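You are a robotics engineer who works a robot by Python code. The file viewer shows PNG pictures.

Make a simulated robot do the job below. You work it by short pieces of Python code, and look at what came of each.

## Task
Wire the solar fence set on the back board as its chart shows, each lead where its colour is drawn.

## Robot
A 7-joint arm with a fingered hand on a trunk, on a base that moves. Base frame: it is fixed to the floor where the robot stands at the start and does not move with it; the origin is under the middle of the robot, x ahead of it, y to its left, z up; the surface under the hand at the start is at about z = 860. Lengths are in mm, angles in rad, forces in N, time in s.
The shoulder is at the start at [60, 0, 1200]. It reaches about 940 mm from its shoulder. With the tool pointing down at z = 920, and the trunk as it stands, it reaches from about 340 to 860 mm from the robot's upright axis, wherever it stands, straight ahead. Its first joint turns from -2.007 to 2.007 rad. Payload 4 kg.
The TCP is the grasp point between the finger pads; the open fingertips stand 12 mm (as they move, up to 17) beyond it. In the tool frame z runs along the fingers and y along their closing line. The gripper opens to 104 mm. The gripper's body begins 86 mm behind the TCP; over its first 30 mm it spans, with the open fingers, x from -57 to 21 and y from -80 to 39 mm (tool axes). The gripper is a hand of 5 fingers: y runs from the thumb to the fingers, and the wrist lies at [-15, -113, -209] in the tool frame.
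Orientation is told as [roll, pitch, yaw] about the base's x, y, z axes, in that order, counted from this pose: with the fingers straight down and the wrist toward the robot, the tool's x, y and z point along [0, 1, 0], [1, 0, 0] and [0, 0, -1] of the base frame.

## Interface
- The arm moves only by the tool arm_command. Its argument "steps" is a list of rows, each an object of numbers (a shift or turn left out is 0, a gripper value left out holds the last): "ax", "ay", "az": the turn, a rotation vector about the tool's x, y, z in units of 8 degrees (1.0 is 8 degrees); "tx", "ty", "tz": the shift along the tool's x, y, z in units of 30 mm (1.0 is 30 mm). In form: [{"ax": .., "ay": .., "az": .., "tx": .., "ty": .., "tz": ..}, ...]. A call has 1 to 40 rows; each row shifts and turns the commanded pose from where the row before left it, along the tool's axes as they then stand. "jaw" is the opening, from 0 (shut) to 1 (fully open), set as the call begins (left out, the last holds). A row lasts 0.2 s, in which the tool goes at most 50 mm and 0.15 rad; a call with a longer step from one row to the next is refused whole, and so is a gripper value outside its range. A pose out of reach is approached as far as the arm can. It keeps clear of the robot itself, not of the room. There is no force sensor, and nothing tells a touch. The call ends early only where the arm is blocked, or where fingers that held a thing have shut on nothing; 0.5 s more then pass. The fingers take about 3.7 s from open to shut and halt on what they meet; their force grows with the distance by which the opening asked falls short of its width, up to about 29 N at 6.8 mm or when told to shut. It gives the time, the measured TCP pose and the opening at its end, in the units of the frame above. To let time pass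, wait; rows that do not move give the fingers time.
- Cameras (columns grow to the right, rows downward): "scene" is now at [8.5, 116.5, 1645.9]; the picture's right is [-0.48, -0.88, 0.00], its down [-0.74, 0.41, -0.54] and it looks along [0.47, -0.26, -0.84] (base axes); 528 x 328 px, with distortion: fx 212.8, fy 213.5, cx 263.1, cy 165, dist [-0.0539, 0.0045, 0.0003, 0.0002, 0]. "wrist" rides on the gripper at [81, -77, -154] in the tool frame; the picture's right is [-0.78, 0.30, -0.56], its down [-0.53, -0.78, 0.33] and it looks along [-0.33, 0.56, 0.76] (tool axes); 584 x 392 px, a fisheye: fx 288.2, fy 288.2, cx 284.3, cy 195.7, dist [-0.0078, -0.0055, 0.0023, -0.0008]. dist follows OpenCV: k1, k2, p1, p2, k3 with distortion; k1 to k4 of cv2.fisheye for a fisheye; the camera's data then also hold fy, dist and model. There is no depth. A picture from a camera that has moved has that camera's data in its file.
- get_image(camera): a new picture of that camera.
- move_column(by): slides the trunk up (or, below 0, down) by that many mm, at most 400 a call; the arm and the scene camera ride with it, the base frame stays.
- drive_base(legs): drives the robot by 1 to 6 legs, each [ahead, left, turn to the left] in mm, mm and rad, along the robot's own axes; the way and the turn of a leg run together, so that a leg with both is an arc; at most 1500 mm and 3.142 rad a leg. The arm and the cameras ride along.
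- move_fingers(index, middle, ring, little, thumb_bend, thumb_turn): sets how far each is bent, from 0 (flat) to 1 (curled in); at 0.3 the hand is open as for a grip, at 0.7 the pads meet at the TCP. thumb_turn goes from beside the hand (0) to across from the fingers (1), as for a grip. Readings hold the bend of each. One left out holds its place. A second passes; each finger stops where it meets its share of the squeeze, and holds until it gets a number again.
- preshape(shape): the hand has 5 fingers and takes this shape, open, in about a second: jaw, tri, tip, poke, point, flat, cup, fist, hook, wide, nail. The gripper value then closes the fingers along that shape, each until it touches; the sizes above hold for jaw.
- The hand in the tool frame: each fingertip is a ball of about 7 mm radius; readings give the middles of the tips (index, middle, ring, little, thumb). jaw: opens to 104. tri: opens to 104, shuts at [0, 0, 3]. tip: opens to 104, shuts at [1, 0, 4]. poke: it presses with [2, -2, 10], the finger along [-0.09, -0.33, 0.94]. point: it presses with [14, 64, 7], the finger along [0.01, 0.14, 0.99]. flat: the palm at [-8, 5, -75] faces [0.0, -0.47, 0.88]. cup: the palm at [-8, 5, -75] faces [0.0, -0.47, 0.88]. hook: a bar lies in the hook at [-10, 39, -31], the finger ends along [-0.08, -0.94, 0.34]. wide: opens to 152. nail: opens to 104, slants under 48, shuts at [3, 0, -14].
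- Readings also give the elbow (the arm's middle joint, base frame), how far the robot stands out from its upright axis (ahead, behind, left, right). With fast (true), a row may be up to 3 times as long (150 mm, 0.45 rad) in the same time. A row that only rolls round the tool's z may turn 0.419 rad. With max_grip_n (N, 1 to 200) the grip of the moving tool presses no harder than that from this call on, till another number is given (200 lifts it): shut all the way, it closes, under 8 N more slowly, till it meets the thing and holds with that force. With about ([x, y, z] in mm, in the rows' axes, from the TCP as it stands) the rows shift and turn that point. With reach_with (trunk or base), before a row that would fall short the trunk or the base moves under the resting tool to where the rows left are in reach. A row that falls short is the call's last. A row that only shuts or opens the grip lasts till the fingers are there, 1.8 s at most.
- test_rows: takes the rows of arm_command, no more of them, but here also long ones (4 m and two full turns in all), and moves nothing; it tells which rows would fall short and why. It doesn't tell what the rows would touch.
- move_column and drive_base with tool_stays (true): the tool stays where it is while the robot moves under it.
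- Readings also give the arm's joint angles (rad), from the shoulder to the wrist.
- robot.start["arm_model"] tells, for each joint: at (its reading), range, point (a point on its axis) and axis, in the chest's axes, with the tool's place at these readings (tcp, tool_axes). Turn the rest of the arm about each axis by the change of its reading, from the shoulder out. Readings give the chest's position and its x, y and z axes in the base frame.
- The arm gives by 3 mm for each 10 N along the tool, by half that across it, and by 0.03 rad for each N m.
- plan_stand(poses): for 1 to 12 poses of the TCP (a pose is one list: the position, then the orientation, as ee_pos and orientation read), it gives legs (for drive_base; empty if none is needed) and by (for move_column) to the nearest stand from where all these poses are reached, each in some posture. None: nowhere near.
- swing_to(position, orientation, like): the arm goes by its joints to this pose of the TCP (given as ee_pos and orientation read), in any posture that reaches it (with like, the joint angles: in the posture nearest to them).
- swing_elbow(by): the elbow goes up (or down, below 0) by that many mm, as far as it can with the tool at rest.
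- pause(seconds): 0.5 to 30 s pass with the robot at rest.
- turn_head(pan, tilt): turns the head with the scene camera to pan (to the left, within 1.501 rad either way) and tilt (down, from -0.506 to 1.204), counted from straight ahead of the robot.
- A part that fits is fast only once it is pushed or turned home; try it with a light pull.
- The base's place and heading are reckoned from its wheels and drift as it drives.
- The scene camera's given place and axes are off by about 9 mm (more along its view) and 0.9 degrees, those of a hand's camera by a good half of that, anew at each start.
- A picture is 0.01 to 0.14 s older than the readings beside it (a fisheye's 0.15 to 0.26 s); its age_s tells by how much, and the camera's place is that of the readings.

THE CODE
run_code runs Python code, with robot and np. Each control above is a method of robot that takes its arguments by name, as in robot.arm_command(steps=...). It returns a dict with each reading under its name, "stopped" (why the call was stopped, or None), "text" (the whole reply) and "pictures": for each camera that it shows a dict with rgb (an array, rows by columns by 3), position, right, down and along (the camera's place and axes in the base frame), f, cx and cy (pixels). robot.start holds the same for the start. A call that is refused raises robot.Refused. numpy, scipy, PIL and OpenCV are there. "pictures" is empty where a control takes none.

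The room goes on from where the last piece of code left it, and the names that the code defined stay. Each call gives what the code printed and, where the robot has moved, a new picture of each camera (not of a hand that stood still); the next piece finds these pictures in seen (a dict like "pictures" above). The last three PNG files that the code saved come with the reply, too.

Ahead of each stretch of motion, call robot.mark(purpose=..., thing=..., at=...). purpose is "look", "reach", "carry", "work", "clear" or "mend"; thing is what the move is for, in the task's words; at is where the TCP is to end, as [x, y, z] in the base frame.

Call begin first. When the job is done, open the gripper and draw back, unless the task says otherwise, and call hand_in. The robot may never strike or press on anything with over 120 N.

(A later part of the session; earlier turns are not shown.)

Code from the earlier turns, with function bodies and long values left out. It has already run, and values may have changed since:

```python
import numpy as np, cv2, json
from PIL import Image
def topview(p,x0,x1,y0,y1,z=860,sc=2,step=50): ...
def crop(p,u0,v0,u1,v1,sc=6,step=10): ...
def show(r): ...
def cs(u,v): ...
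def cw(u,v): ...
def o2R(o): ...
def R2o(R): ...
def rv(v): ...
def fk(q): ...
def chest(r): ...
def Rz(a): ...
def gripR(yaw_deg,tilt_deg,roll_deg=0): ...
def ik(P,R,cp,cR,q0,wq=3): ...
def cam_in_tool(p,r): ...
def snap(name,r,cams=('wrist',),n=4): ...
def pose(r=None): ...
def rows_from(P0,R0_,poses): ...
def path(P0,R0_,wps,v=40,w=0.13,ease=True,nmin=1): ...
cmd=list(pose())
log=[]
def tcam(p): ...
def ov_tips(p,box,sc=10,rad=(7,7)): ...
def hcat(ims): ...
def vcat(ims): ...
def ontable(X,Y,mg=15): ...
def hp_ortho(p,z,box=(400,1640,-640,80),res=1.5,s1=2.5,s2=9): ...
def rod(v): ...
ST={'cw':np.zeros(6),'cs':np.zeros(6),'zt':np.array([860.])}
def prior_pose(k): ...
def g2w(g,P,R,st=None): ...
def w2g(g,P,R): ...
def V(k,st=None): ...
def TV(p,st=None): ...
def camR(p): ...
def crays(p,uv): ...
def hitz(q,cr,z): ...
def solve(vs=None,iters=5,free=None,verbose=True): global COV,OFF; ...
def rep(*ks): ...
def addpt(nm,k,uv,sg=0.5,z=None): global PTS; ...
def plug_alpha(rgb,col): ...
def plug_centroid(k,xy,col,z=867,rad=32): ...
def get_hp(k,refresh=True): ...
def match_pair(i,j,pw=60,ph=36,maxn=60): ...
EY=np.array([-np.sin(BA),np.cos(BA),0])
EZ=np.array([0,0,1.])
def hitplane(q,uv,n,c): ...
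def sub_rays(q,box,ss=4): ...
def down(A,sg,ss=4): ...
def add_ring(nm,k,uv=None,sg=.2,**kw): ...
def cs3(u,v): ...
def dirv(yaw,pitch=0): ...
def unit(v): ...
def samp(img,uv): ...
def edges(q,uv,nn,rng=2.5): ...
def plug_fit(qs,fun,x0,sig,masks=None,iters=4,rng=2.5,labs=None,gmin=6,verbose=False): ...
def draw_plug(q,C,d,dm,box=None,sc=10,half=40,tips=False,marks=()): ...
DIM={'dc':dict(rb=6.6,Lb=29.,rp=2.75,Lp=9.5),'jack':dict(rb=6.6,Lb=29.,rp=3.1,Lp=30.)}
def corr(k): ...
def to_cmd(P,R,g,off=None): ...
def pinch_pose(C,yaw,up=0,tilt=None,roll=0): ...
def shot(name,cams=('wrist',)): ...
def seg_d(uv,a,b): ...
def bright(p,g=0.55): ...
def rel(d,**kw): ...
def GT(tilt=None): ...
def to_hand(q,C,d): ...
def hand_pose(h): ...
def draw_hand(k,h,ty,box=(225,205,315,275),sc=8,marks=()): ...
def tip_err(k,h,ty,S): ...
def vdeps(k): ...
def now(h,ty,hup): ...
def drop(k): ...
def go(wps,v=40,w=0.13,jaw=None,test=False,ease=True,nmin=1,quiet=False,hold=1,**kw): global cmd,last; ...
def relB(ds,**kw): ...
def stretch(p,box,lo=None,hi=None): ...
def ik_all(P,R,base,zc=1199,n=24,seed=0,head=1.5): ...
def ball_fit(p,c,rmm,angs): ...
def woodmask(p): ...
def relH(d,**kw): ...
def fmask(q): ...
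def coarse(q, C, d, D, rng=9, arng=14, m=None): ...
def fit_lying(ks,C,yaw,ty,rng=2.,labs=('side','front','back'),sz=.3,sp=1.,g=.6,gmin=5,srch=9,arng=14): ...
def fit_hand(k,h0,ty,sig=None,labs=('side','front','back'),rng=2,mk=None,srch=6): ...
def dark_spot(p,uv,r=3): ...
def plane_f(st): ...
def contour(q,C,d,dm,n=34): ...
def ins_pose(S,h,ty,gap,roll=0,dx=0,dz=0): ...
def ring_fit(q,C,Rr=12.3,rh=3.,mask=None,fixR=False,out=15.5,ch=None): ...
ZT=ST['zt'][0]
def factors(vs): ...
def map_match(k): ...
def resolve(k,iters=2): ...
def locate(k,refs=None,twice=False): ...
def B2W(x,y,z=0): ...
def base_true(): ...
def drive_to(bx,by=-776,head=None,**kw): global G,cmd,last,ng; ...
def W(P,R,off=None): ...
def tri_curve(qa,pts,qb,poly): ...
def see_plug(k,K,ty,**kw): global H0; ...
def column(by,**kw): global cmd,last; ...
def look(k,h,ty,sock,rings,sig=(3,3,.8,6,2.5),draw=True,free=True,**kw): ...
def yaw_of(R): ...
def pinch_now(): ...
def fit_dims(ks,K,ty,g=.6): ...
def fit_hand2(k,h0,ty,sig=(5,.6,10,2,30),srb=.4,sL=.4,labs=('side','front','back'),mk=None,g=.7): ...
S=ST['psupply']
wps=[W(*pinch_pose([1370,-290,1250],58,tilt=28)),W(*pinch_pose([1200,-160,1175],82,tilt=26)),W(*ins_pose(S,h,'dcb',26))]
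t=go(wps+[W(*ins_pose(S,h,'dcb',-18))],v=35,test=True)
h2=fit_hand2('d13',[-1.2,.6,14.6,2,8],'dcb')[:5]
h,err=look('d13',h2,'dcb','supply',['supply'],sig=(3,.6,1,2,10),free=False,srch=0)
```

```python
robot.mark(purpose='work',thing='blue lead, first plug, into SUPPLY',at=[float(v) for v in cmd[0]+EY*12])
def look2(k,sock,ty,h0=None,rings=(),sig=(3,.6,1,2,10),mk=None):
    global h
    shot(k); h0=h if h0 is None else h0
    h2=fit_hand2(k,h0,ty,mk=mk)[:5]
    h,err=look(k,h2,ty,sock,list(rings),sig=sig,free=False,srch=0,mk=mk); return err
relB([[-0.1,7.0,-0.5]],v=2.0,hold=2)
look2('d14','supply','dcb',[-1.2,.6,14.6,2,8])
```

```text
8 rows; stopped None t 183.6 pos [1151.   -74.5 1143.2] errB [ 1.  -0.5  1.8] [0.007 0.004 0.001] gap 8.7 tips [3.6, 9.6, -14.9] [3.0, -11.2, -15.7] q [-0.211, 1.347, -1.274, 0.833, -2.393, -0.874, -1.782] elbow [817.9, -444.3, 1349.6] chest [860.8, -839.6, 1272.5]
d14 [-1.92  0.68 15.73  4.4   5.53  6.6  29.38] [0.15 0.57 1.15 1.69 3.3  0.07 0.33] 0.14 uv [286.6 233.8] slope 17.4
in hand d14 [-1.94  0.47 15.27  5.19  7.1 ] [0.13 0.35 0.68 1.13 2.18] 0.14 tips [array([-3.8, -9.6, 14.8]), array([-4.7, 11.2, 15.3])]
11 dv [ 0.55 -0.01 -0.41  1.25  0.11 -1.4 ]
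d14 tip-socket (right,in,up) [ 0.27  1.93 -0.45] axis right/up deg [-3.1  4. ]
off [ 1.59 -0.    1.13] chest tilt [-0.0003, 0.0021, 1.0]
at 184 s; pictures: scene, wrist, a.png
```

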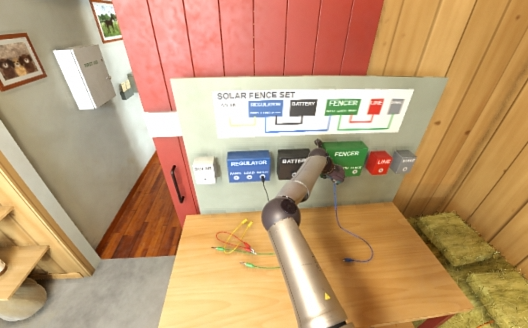

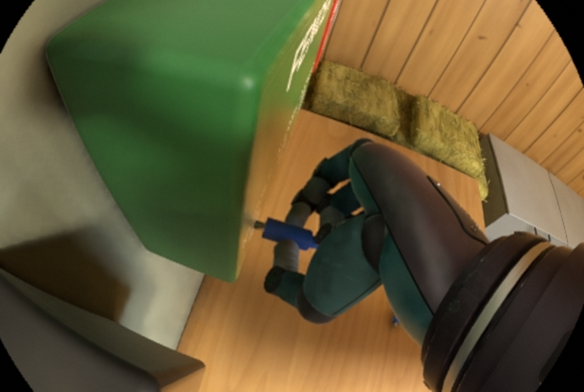

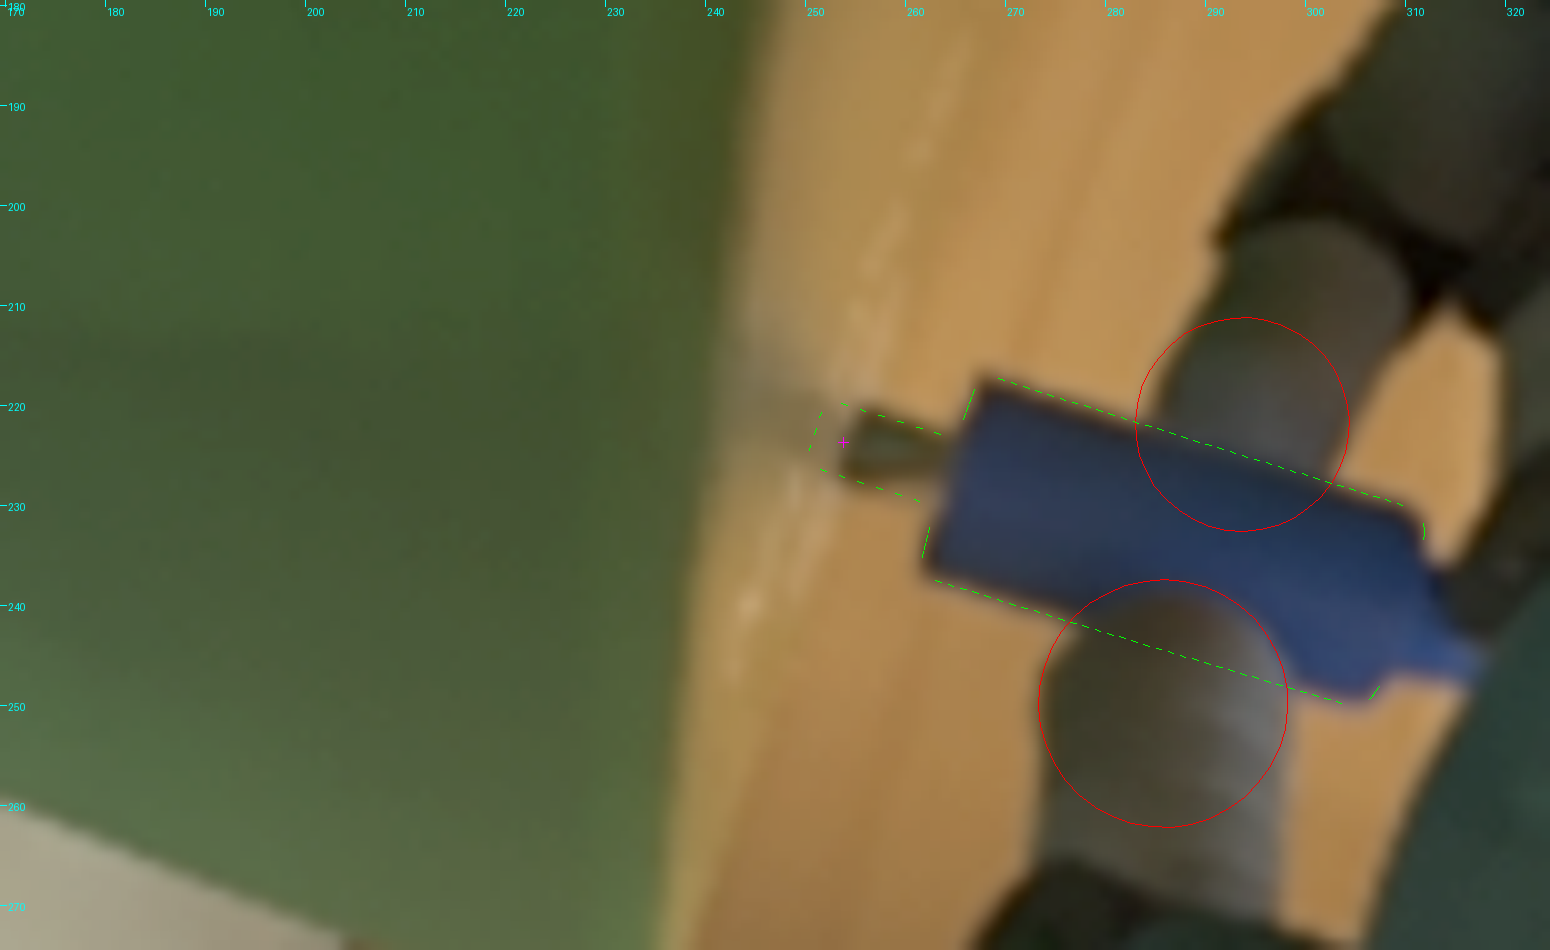

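```python
relB([[-1.0,2.0,0],[-1.5,6.5,0.1]],v=1.5,hold=2)
look2('d15','supply','dcb',[-2,.6,15,2,5])
```

```text
9 rows; stopped None t 185.5 pos [1151.8  -71.4 1143.7] errB [ 3.  -3.9  2.2] [ 0.008  0.005 -0.004] gap 8.8 tips [3.6, 9.6, -14.9] [2.4, -10.4, -15.3] q [-0.194, 1.36, -1.279, 0.791, -2.396, -0.895, -1.759] elbow [825.1, -442.8, 1349.8] chest [860.1, -840.9, 1272.9]
d15 [-3.44  0.57 16.05  4.33  0.24  6.59 29.24] [0.25 0.54 1.08 1.96 3.95 0.07 0.25] 0.13 uv [289.  234.2] slope 15.1
in hand d15 [-3.39  0.34 15.56  4.54  0.63] [0.19 0.3  0.6  1.29 2.59] 0.14 tips [array([-3.8, -9.6, 14.8]), array([-5.1, 10.4, 14.6])]
10 dv [ 0.53 -0.78  0.08 -0.29  0.03 -0.4 ]
d15 tip-socket (right,in,up) [ 1.31  3.63 -2.04] axis right/up deg [-2.4 -2.4]
off [ 3.68 -3.33  1.73] chest tilt [-0.0003, 0.0006, 1.0]
at 186 s; pictures: scene, wrist, a.png
```

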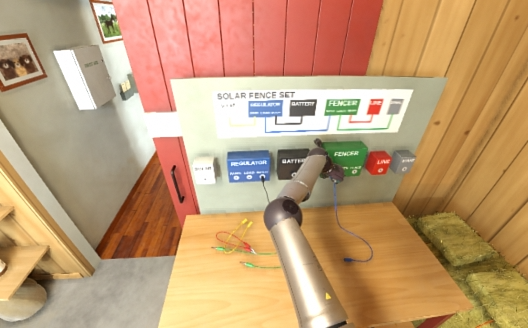

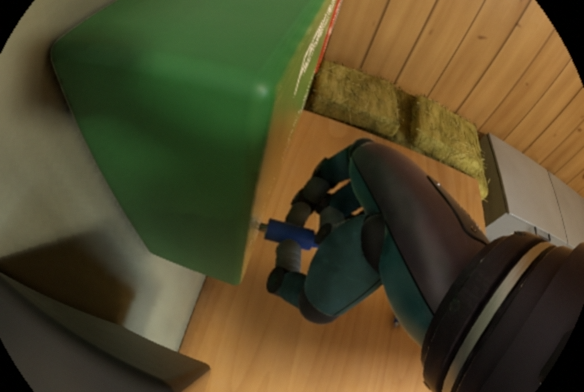

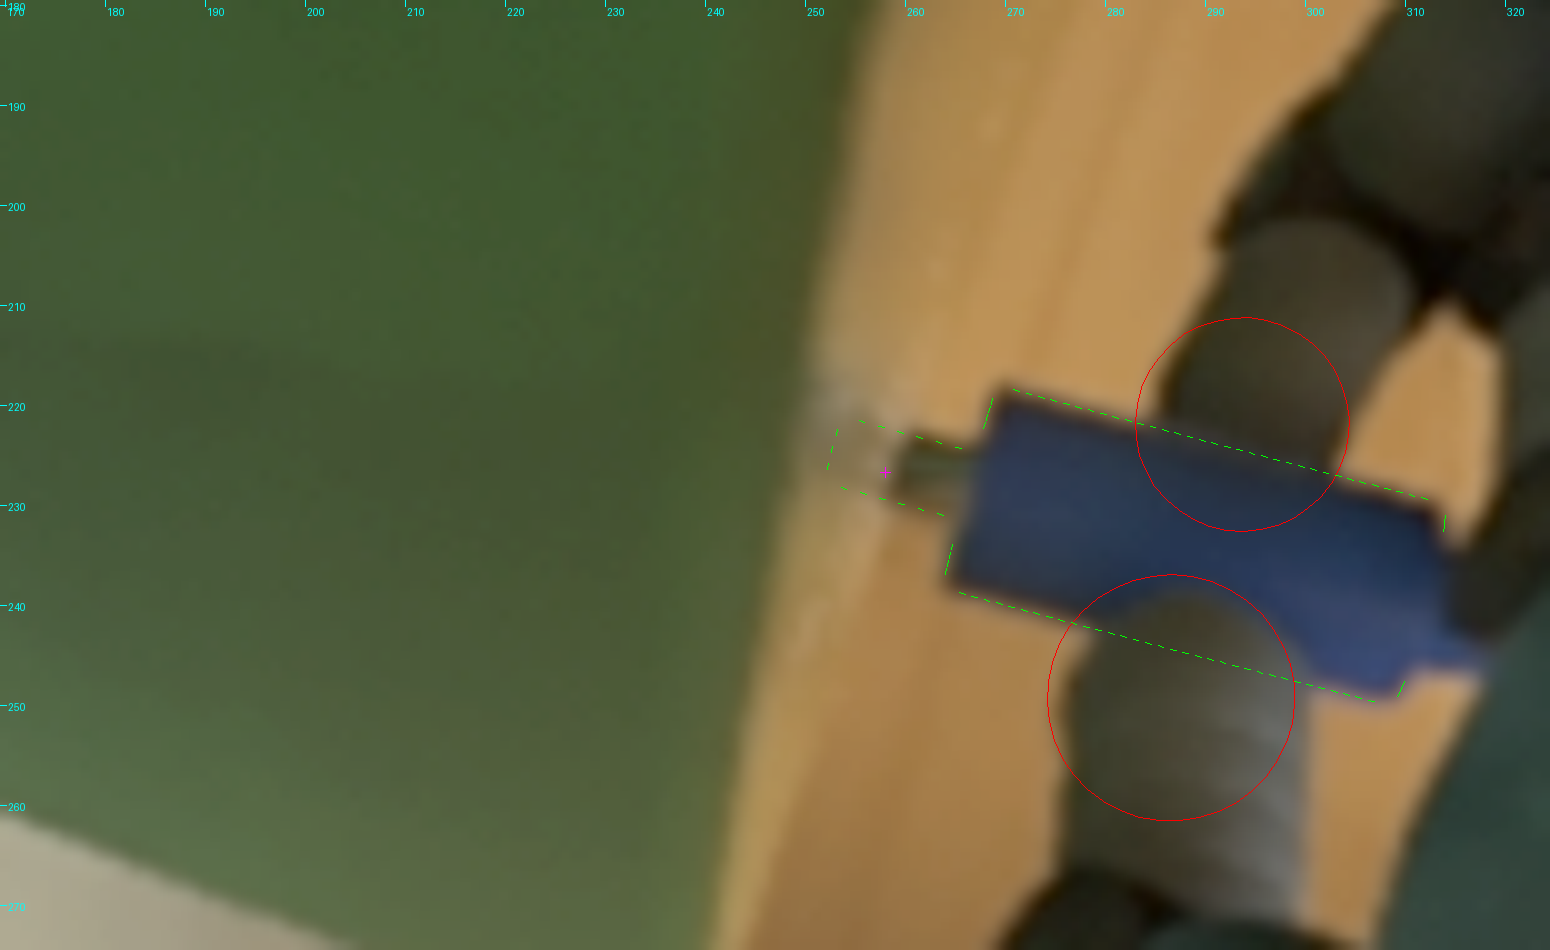

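```python
relB([[-2.6,0.0,0]],v=1.2,hold=2)
look2('d16','supply','dcb',[-3,.9,16,2,3])
```

```text
6 rows; stopped None t 186.8 pos [1147.8  -70.4 1143.3] errB [ 1.6 -3.2  1.8] [ 0.008  0.005 -0.004] gap 8.8 tips [3.0, 11.6, -14.4] [4.2, -11.3, -15.8] q [-0.202, 1.358, -1.279, 0.801, -2.396, -0.894, -1.758] elbow [819.6, -441.9, 1345.7] chest [860.4, -840.4, 1272.8]
d16 [-2.53  0.71 17.34  1.65  5.6   6.52 29.04] [0.13 0.6  1.2  1.36 2.72 0.07 0.33] 0.12 uv [287.8 233. ] slope 19.9
in hand d16 [-2.49 -0.12 15.66  1.71  5.71] [0.12 0.5  1.   1.04 2.03] 0.21 tips [array([ -4.1, -11.6,  14.1]), array([-3.7, 11.3, 15.9])]
10 dv [ 0.79 -0.22 -0.9   1.33  0.52 -0.77]
d16 tip-socket (right,in,up) [-0.22  4.6  -0.93] axis right/up deg [0.6 2.6]
off [ 3.01 -3.23  0.7 ] chest tilt [-0.0001, 0.0009, 1.0]
at 187 s; pictures: scene, wrist, a.png
```

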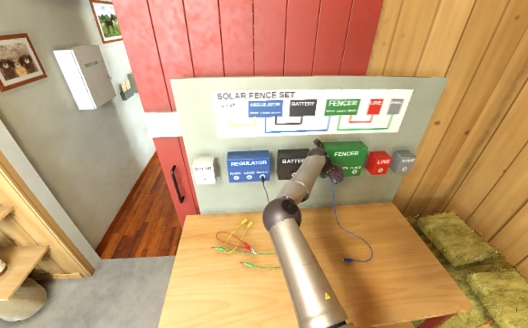

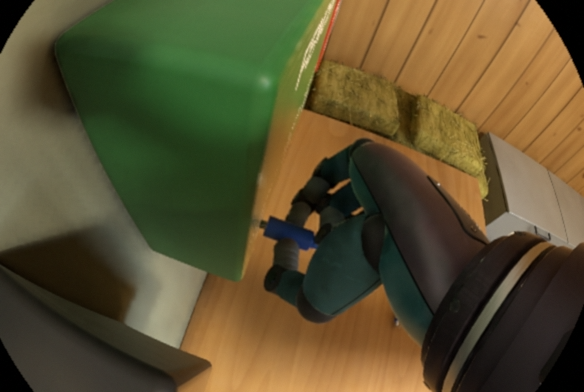

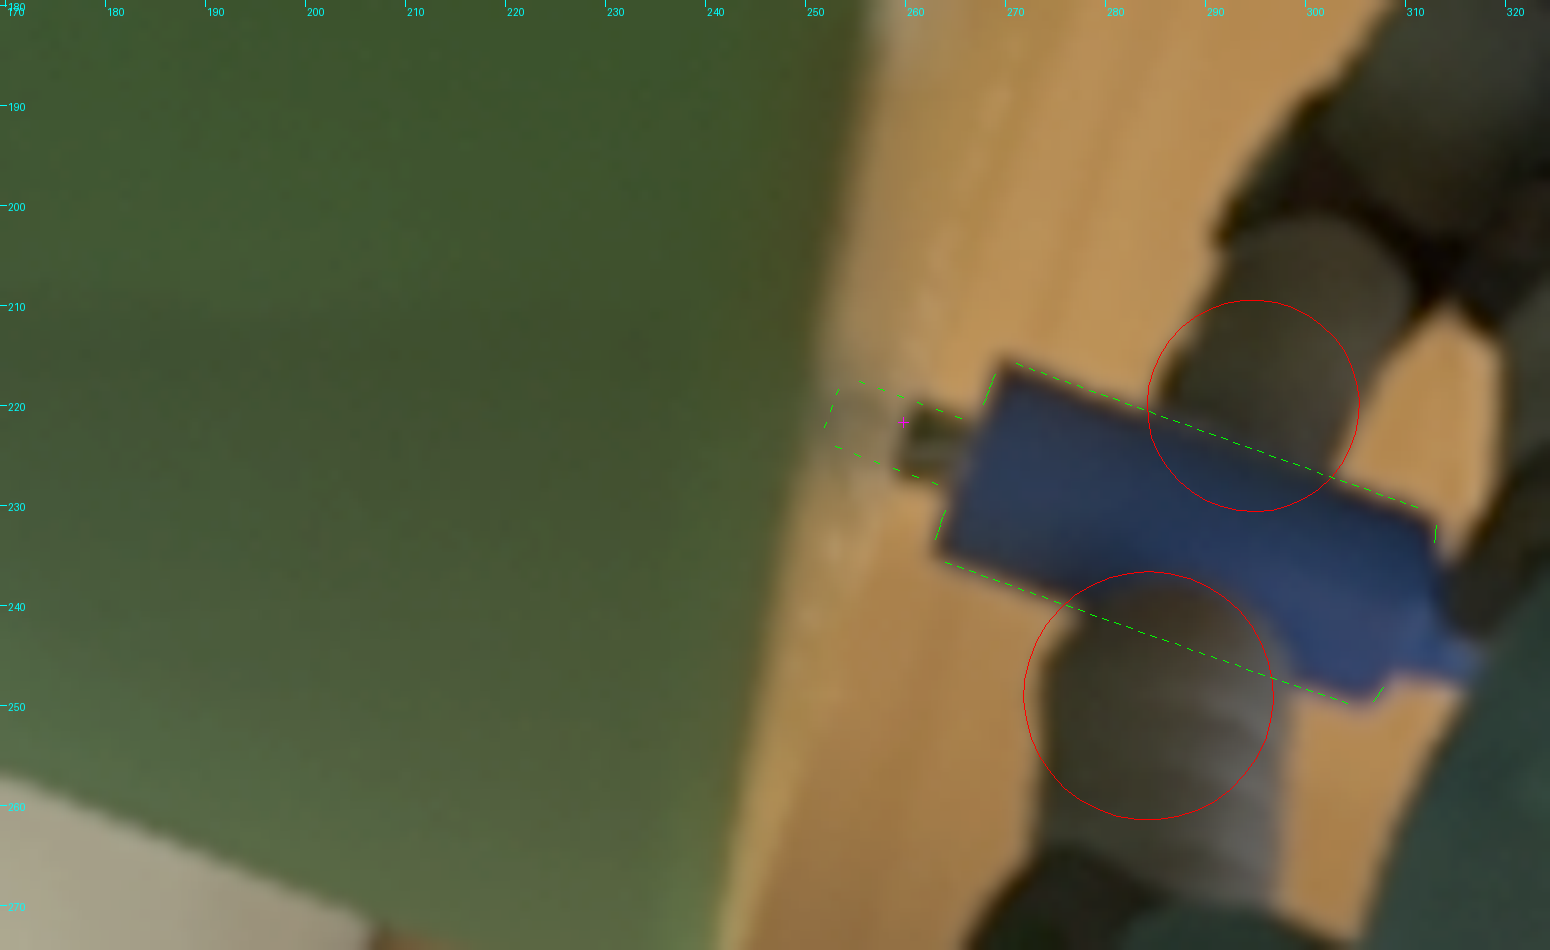

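```python
relB([[-0.5,4.8,0.7]],v=1.4,hold=2)
look2('d17','supply','dcb',[-2.6,.5,16.5,2,4])
```

```text
8 rows; stopped None t 188.5 pos [1149.3  -66.8 1142.9] errB [ 3.3 -4.3  0.7] [ 0.008  0.005 -0.004] gap 8.9 tips [3.0, 11.6, -14.4] [4.2, -11.3, -15.8] q [-0.187, 1.365, -1.283, 0.766, -2.398, -0.909, -1.747] elbow [826.4, -441.7, 1342.5] chest [860.1, -840.7, 1272.9]
d17 [-2.5   0.41 16.68  2.01  3.93  6.56 29.17] [0.2  0.55 1.1  1.47 2.95 0.07 0.26] 0.07 uv [287.8 233.1] slope 18.8
in hand d17 [-2.52 -0.09 15.66  1.6   3.03] [0.19 0.35 0.69 1.31 2.6 ] 0.15 tips [array([ -4.1, -11.6,  14.1]), array([-3.7, 11.3, 15.9])]
10 dv [ 0.63  0.47  0.03  0.13  0.7  -1.98]
d17 tip-socket (right,in,up) [ 0.4   8.73 -0.78] axis right/up deg [ 0.7 -0.1]
off [ 4.1  -3.73  1.28] chest tilt [-0.0003, 0.0007, 1.0]
at 189 s; pictures: scene, wrist, a.png
```

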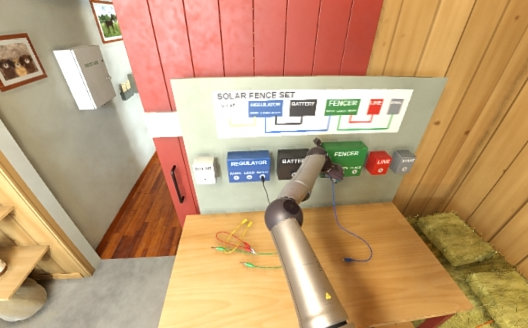

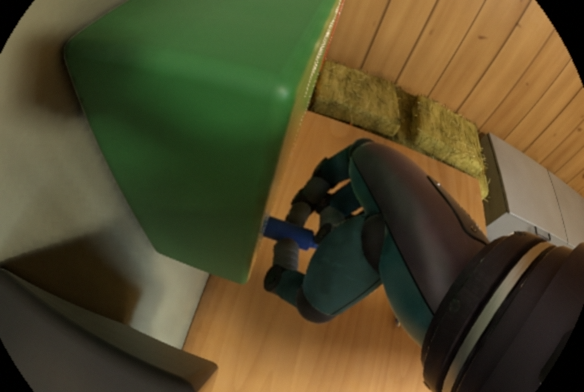

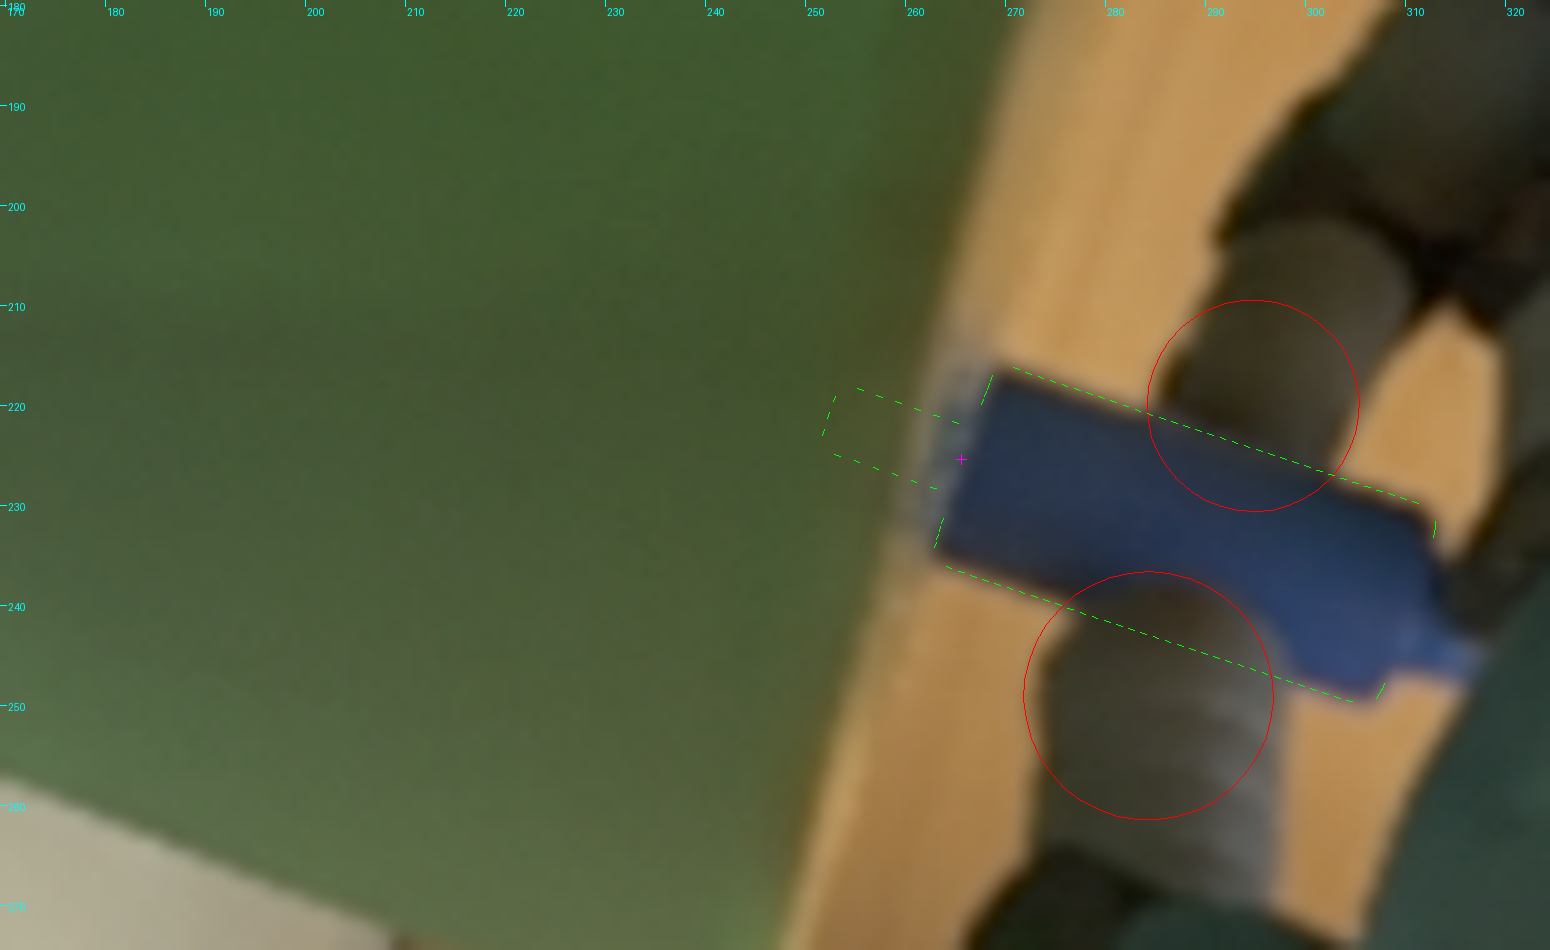

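```python
relB([[-0.9,2.0,0]],v=1.4,hold=2)
look2('d18','supply','dcb',[-2.6,.5,16.5,2,4])
a=Image.open('a.png').copy()
relB([[5.6,-9.0,0]],v=2.2,hold=2)
look2('d19','supply','dcb',[-2.0,.5,16.2,2,4])
vcat([a.crop((600,200,1550,800)),Image.open('a.png').crop((600,200,1550,800))]).save('a.png')
```

```text
5 rows; stopped None t 189.6 pos [1149.2  -66.4 1143. ] errB [ 4.1 -5.9  0.8] [ 0.008  0.005 -0.006] gap 8.9 tips [3.0, 11.6, -14.4] [2.9, -10.3, -16.1] q [-0.185, 1.367, -1.285, 0.761, -2.398, -0.915, -1.742] elbow [826.4, -441.7, 1342.5] chest [860.4, -841.2, 1272.9]
d18 [-2.84  0.35 16.76  2.38  4.22  6.54 29.09] [0.2  0.57 1.14 1.49 2.97 0.07 0.28] 0.1 uv [288.3 233.1] slope 18.6
in hand d18 [-2.8  -0.29 15.45  2.49  4.49] [0.12 0.47 0.91 0.96 1.84] 0.18 tips [array([ -4.1, -11.6,  14.1]), array([-5. , 10.3, 15.6])]
10 dv [ 0.27  0.41  0.05  0.27 -0.04 -1.12]
d18 tip-socket (right,in,up) [-0.17  8.78 -0.24] axis right/up deg [-0.1  1.4]
off [ 4.54 -5.45  1.4 ] chest tilt [-0.0001, 0.0004, 1.0]
9 rows; stopped None t 192.1 pos [1150.4  -68.2 1144.6] errB [-0.2  1.4  2.4] [0.006 0.004 0.003] gap 8.8 tips [4.3, 9.3, -14.6] [4.7, -12.7, -15.0] q [-0.197, 1.353, -1.278, 0.801, -2.393, -0.89, -1.773] elbow [824.3, -443.9, 1348.1] chest [861.4, -839.2, 1272.9]
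d19 [-0.54  0.66 14.48  1.21  3.33  6.64 29.46] [0.22 0.57 1.17 1.62 3.25 0.07 0.27] 0.13 uv [284.3 233.9] slope 19.3
in hand d19 [-0.6   0.71 14.55  0.39  1.61] [0.22 0.28 0.56 1.52 3.04] 0.15 tips [array([-3.1, -9.3, 14.9]), array([-2.9, 12.7, 15.5])]
9 dv [ 0.12  0.55 -0.17  0.4   0.28 -0.23]
d19 tip-socket (right,in,up) [ 0.9   8.74 -1.96] axis right/up deg [ 1.4 -1.5]
off [0.27 1.29 1.89] chest tilt [-0.0006, 0.0025, 1.0]
at 192 s; pictures: scene, wrist, a.png
```

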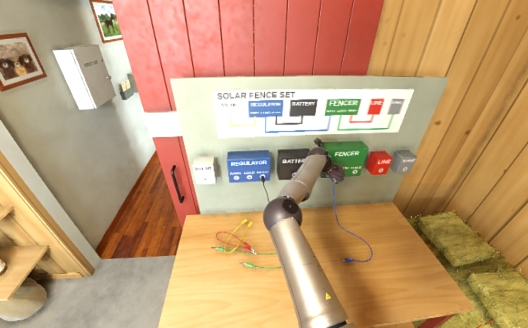

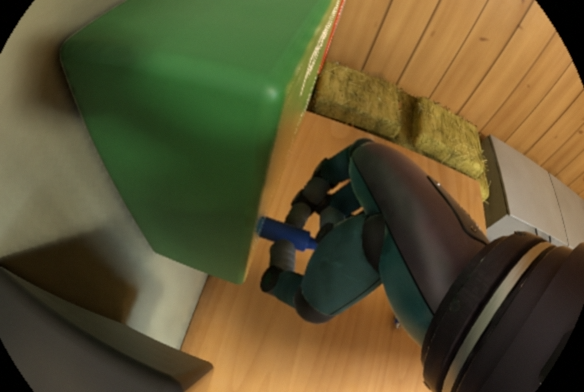

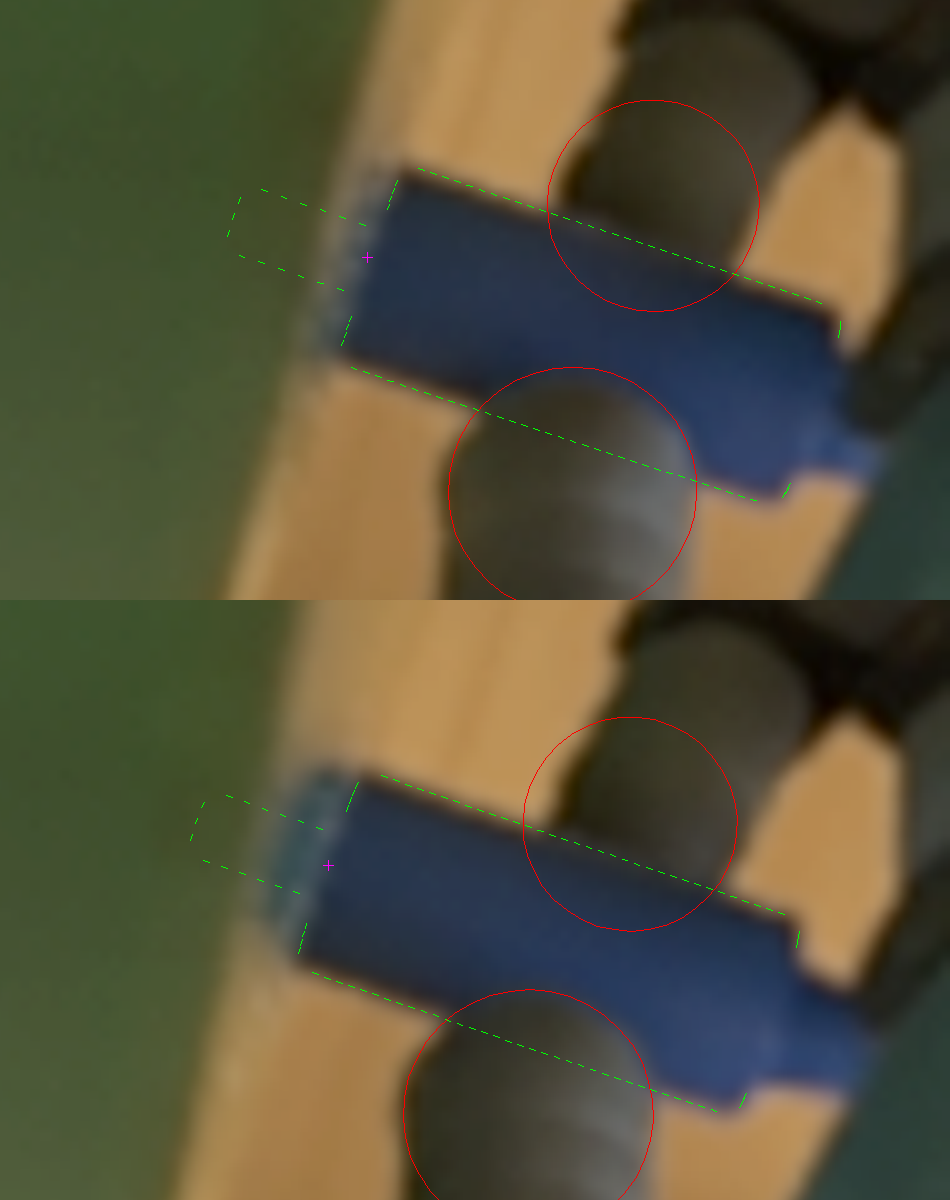

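```python
relB([[0.5,-1.8,0]],v=1.8,hold=2)
e=look2('d20','supply','dcb',[-0.3,.6,14.5,1,3])
print([ (l[2].get('t'),l[2]['finger_gap']) for l in log[-26:-12]])
```

```text
5 rows; stopped None t 193.2 pos [1150.3  -68.6 1144.4] errB [-0.8  2.8  2.2] [ 0.002 -0.001  0.008] gap 8.5 tips [4.1, 9.4, -14.7] [4.7, -12.7, -15.0] q [-0.202, 1.351, -1.278, 0.808, -2.393, -0.885, -1.78] elbow [820.8, -446.6, 1347.3] chest [860.5, -838.6, 1272.3]
d20 [-0.37  0.81 15.27  0.59  2.77  6.64 29.59] [0.21 0.61 1.23 1.57 3.16 0.07 0.28] 0.12 uv [284.1 233.5] slope 19.6
in hand d20 [-0.39  0.96 15.54 -0.14  1.33] [0.22 0.3  0.59 1.55 3.12] 0.17 tips [array([-3.3, -9.4, 14.9]), array([-2.9, 12.7, 15.5])]
9 dv [-0.02 -0.36 -1.05  1.15  1.02 -0.01]
d20 tip-socket (right,in,up) [ 0.84  8.71 -1.67] axis right/up deg [ 1.7 -1.9]
off [-0.27  2.6   1.38] chest tilt [-0.0006, 0.003, 1.0]
[(134.4, 6.1), (135.7, 5.9), (136.6, 5.4), (137.6, 6.4), (139.1, 23.0), (141.0, 22.6), (148.5, 22.6), (150.6, 21.9), (152.3, 18.5), (153.9, 18.5), (155.4, 19.0), (157.0, 9.4), (159.1, 8.9), (162.7, 8.7)]
at 193 s; pictures: scene, wrist, a.png
```

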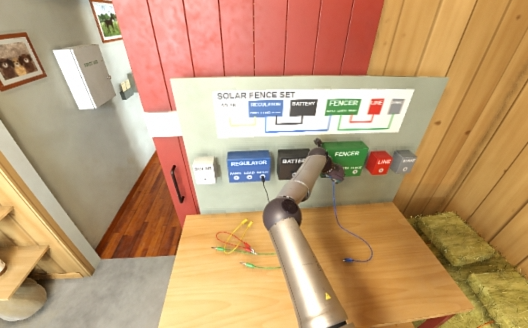

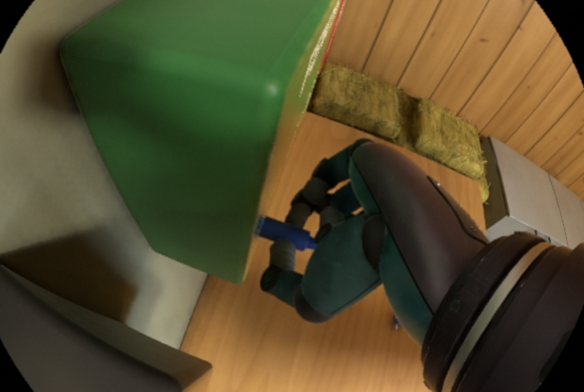

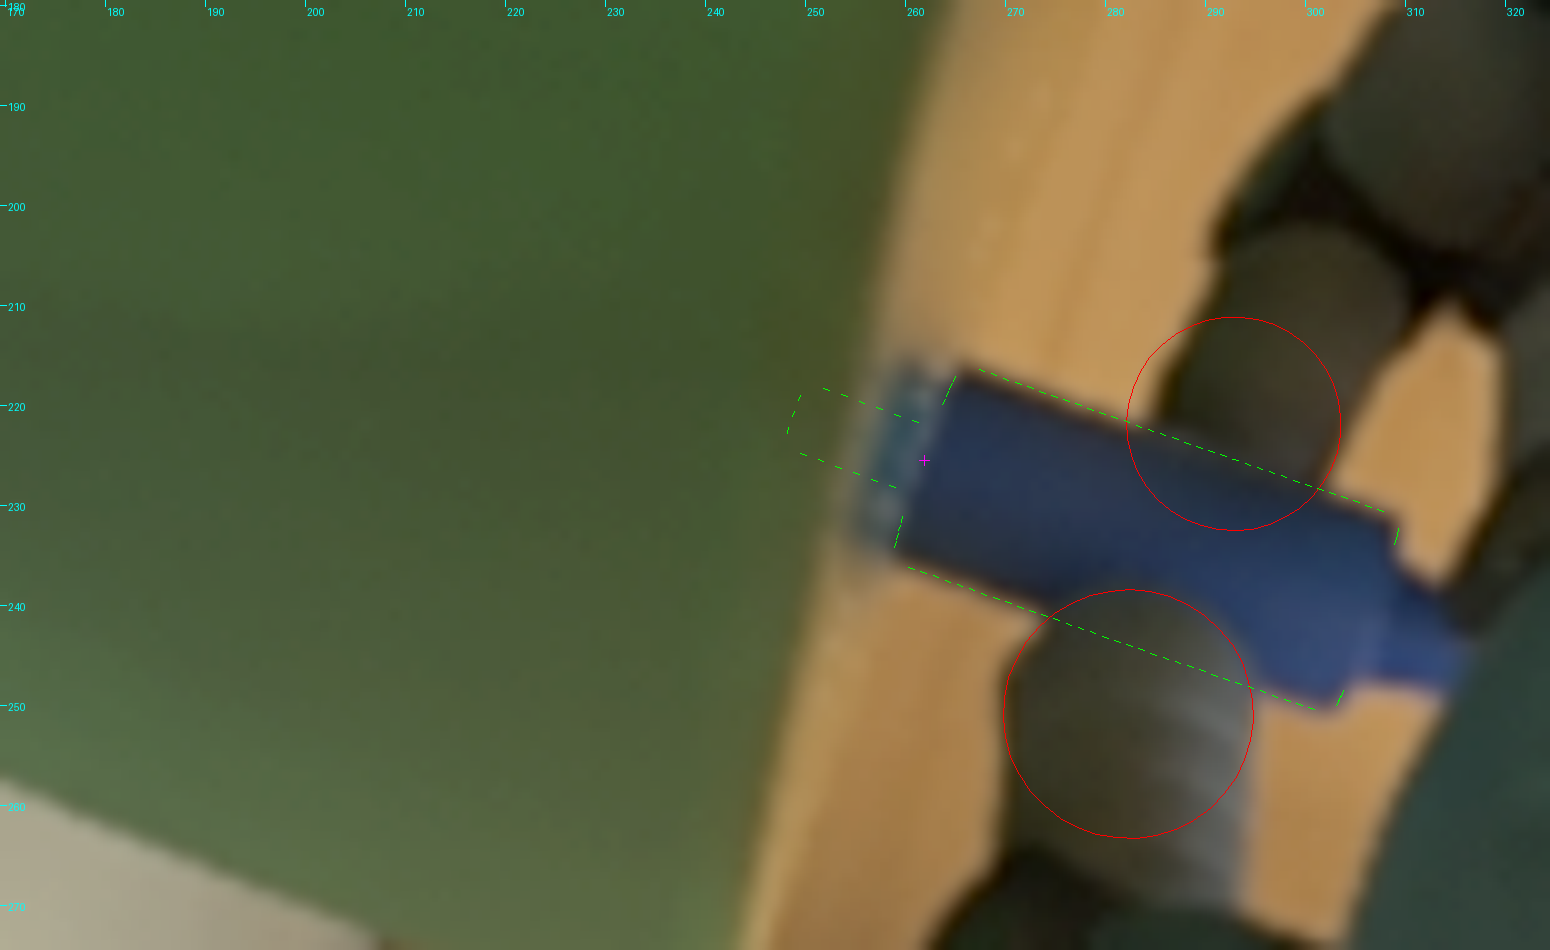

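```python
def release(thing,back=90,jaw=0.21):
    robot.mark(purpose='clear',thing=thing,at=[float(v) for v in cmd[0]-EY*back+EZ*26])
    relB([[0,0.5,0]],jaw=0.0,max_grip_n=1.5,hold=1,quiet=True)
    relB([[0,-1,4]],v=2,jaw=jaw,hold=1)
    relB([[0,-6,16],[0,-30,24],[0,-back,22]],v=22,hold=2)
release('blue lead, first plug')
shot('d21',('scene','wrist')); locate('d21')
topview(V('d21s'),700,1500,-600,0,z=866,sc=1.4).save('a.png')
```

```text
5 rows; stopped None t 196.1 pos [1150.5  -71.7 1148.4] errB [-0.4  0.2  2.2] [0.006 0.002 0.003] gap 21.9 tips [2.1, 18.3, -14.0] [3.6, -18.2, -15.0] q [-0.206, 1.344, -1.279, 0.817, -2.395, -0.888, -1.782] elbow [820.4, -443.1, 1351.7] chest [861.6, -838.2, 1273.0]
9 rows; stopped None t 198.1 pos [1144.  -161.9 1170. ] errB [-0.3 -0.2  1.8] [0.006 0.002 0.003] gap 21.9 tips [2.1, 18.3, -14.0] [3.6, -18.2, -15.0] q [-0.408, 1.164, -1.265, 1.302, -2.37, -0.7, -2.011] elbow [762.1, -477.5, 1411.7] chest [861.4, -838.6, 1272.9]
d21 21 dv [ 0.29  0.09 -0.08  1.29  0.15  0.17] g [-0.61  0.59 -0.35]
at 198 s; pictures: scene, wrist, a.png
```

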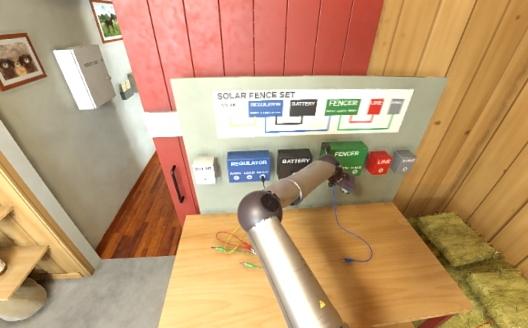

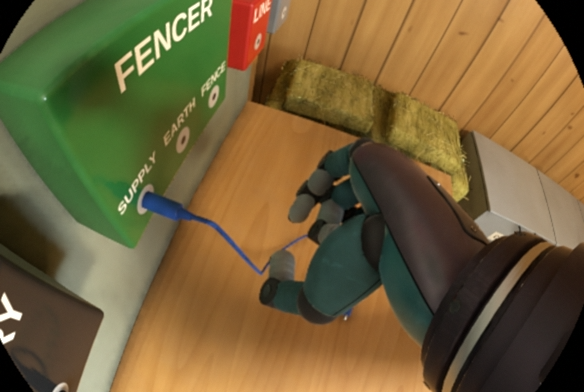

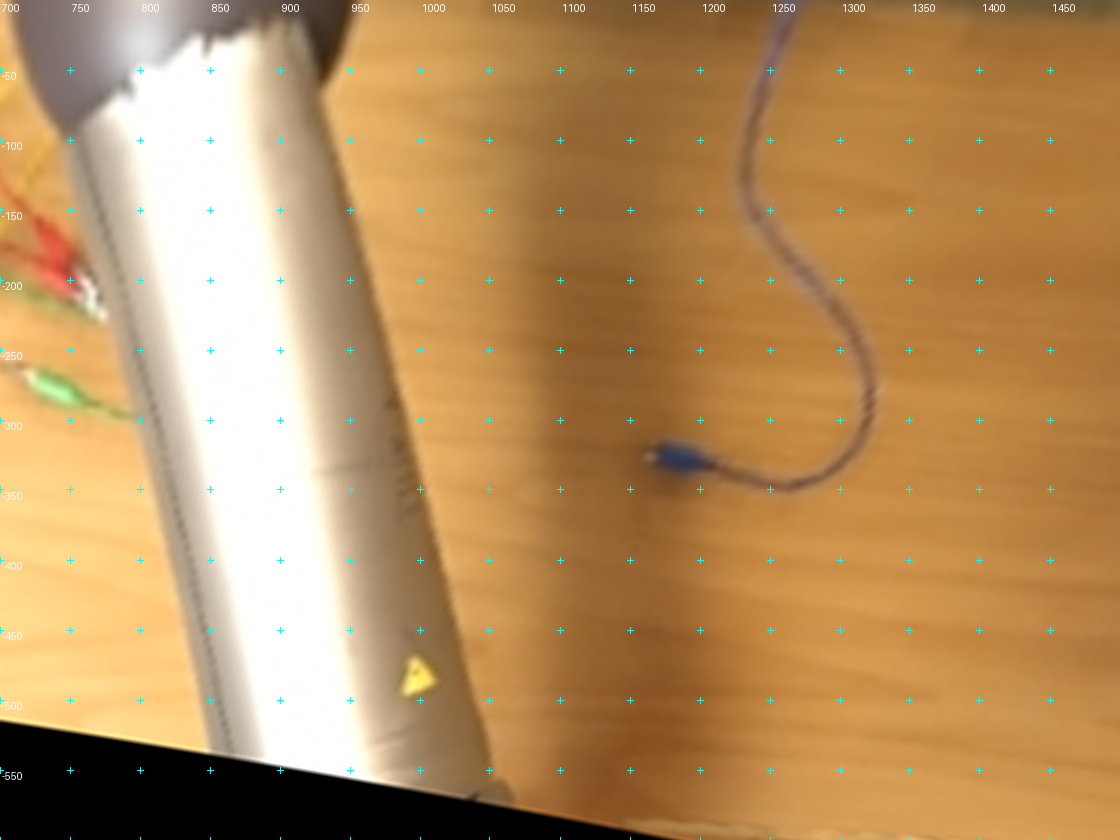

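```python
K=fit_lying(['d21s','d12'],(1182,-329),172,'dcb',sz=.01,sp=.1)
draw_plug(V('d12'),K[:3],dirv(K[3]),DIM['dcb'],half=25).save('a.png')
C=np.r_[K[:2],ZT+7.3]
bt,hd=base_true()
for a in ik_all(*pinch_pose(C,K[3]),bt[:2],1273,n=14,head=hd): print(a)
wps=[W(*pinch_pose([1150,-250,1160],110)),W(*pinch_pose([1180,-330,1020],155)),W(*pinch_pose(C,K[3],up=55)),W(*pinch_pose(C,K[3],up=20))]
t=go(wps+[W(*pinch_pose(C,K[3],up=-3))],test=True)
print(t['text'][:600])
```

```text
plug [1183.21 -328.36  866.45  167.52    0.  ] [0.28 0.12 0.01 0.83 0.1 ] 0.3
(array([ 0.52,  1.45, -0.46,  1.25,  1.79,  1.04, -1.68]), 0.96, array([1060., -499., 1314.]))
(array([ 0.66,  1.4 , -0.24,  1.25, -1.55, -0.9 ,  1.44]), 1.11, array([1096., -531., 1332.]))
(array([ 1.39,  1.7 ,  0.99,  1.25, -0.55,  0.45, -0.58]), 0.57, array([1209., -748., 1226.]))
(array([ 0.89,  1.39,  0.12,  1.25, -1.9 , -0.67,  1.49]), 0.96, array([1148., -591., 1336.]))
(array([ 1.13,  1.47,  0.5 ,  1.25,  0.68,  0.47, -1.39]), 0.83, array([1189., -661., 1310.]))
(array([ 1.42,  1.76,  1.08,  1.25,  2.4 , -0.49,  2.67]), 0.33, array([1207., -760., 1207.]))
17 would fall short: row 7, 8, 9, 10, 11, 12, 13, 14, 16 (row 7: joint 5, 7 at its end (1 is at the shoulder); short by 10.0 mm and 0.052 rad; another posture of the arm reaches the last pose; with reach_with the robot looks for a place from which the rows are in reach)

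would fall short: row 7, 8, 9, 10, 11, 12, 13, 14, 16 (row 7: joint 5, 7 at its end (1 is at the shoulder); short by 10.0 mm and 0.052 rad; another posture of the arm reaches the last pose; with reach_with the robot looks for a place from which the rows are in reach)
fingertips at the last pose, as now bent (base frame): [[1188.0, -309.0, 865.0], [1207.0, -335.0, 889.0], [1224.0, -343.0, 890.0], [1237.0, -347.0, 889.0], [1180.0, -345.0, 866.0]]
at 198 s; pictures: scene, wrist, a.png
```

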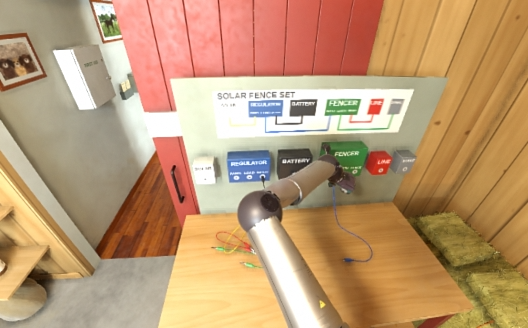

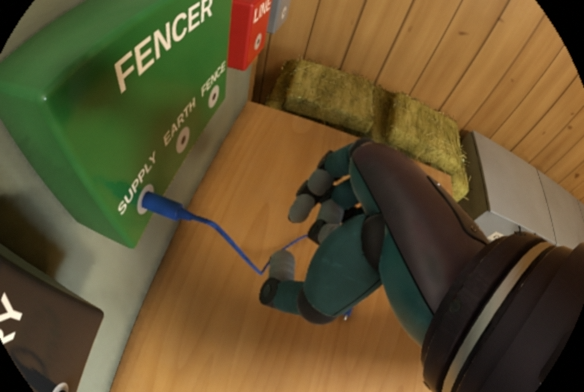

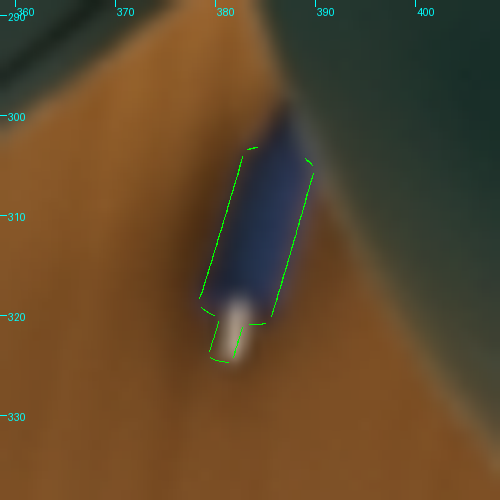

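```python
K[3]=170
wps=[W(*pinch_pose([1130,-300,1160],40)),W(*pinch_pose([1120,-400,1110],-25)),W(*pinch_pose([1140,-410,1040],-90)),W(*pinch_pose([1170,-360,970],-150)),W(*pinch_pose(C,K[3],up=50)),W(*pinch_pose(C,K[3],up=20))]
t=go(wps+[W(*pinch_pose(C,K[3],up=-3))],test=True,w=.147)
if 'every row' in t['text']:
    robot.mark(purpose='reach',thing='blue lead, second plug',at=[float(v) for v in W(*pinch_pose(C,K[3]))[0]])
    go(wps,w=.147,hold=2,max_grip_n=200)
    shot('e0',('scene','wrist')); locate('e0'); K=see_plug('e0',K,'dcb')
```

```text
37 every row is in reach

37 rows; stopped None t 206.4 pos [1179.9 -326.9  875.6] errB [1.1 1.1 1.6] [0.003 0.004 0.007] gap 21.9 tips [2.1, 18.3, -14.0] [3.6, -18.2, -15.0] q [0.485, 1.429, -0.548, 1.271, -1.351, -1.138, 1.478] elbow [1046.9, -487.1, 1320.5] chest [862.7, -840.2, 1272.0]
e0 38 dv [ 1.64 -0.05 -0.44 -1.08  0.4   1.19] g [-0.39  0.56 -0.3 ]
plug [1184.68 -328.28  866.45  167.31   -0.  ] [0.11 0.06 0.01 0.36 0.1 ] 0.3
plug-pinch (fwd,left,up) [  1.2   2.  -22.9] yaw -3.2 tip heights [28.6 30.2] chest [0.0007, 0.0017, 1.0]
at 206 s; pictures: scene, wrist, a.png
```

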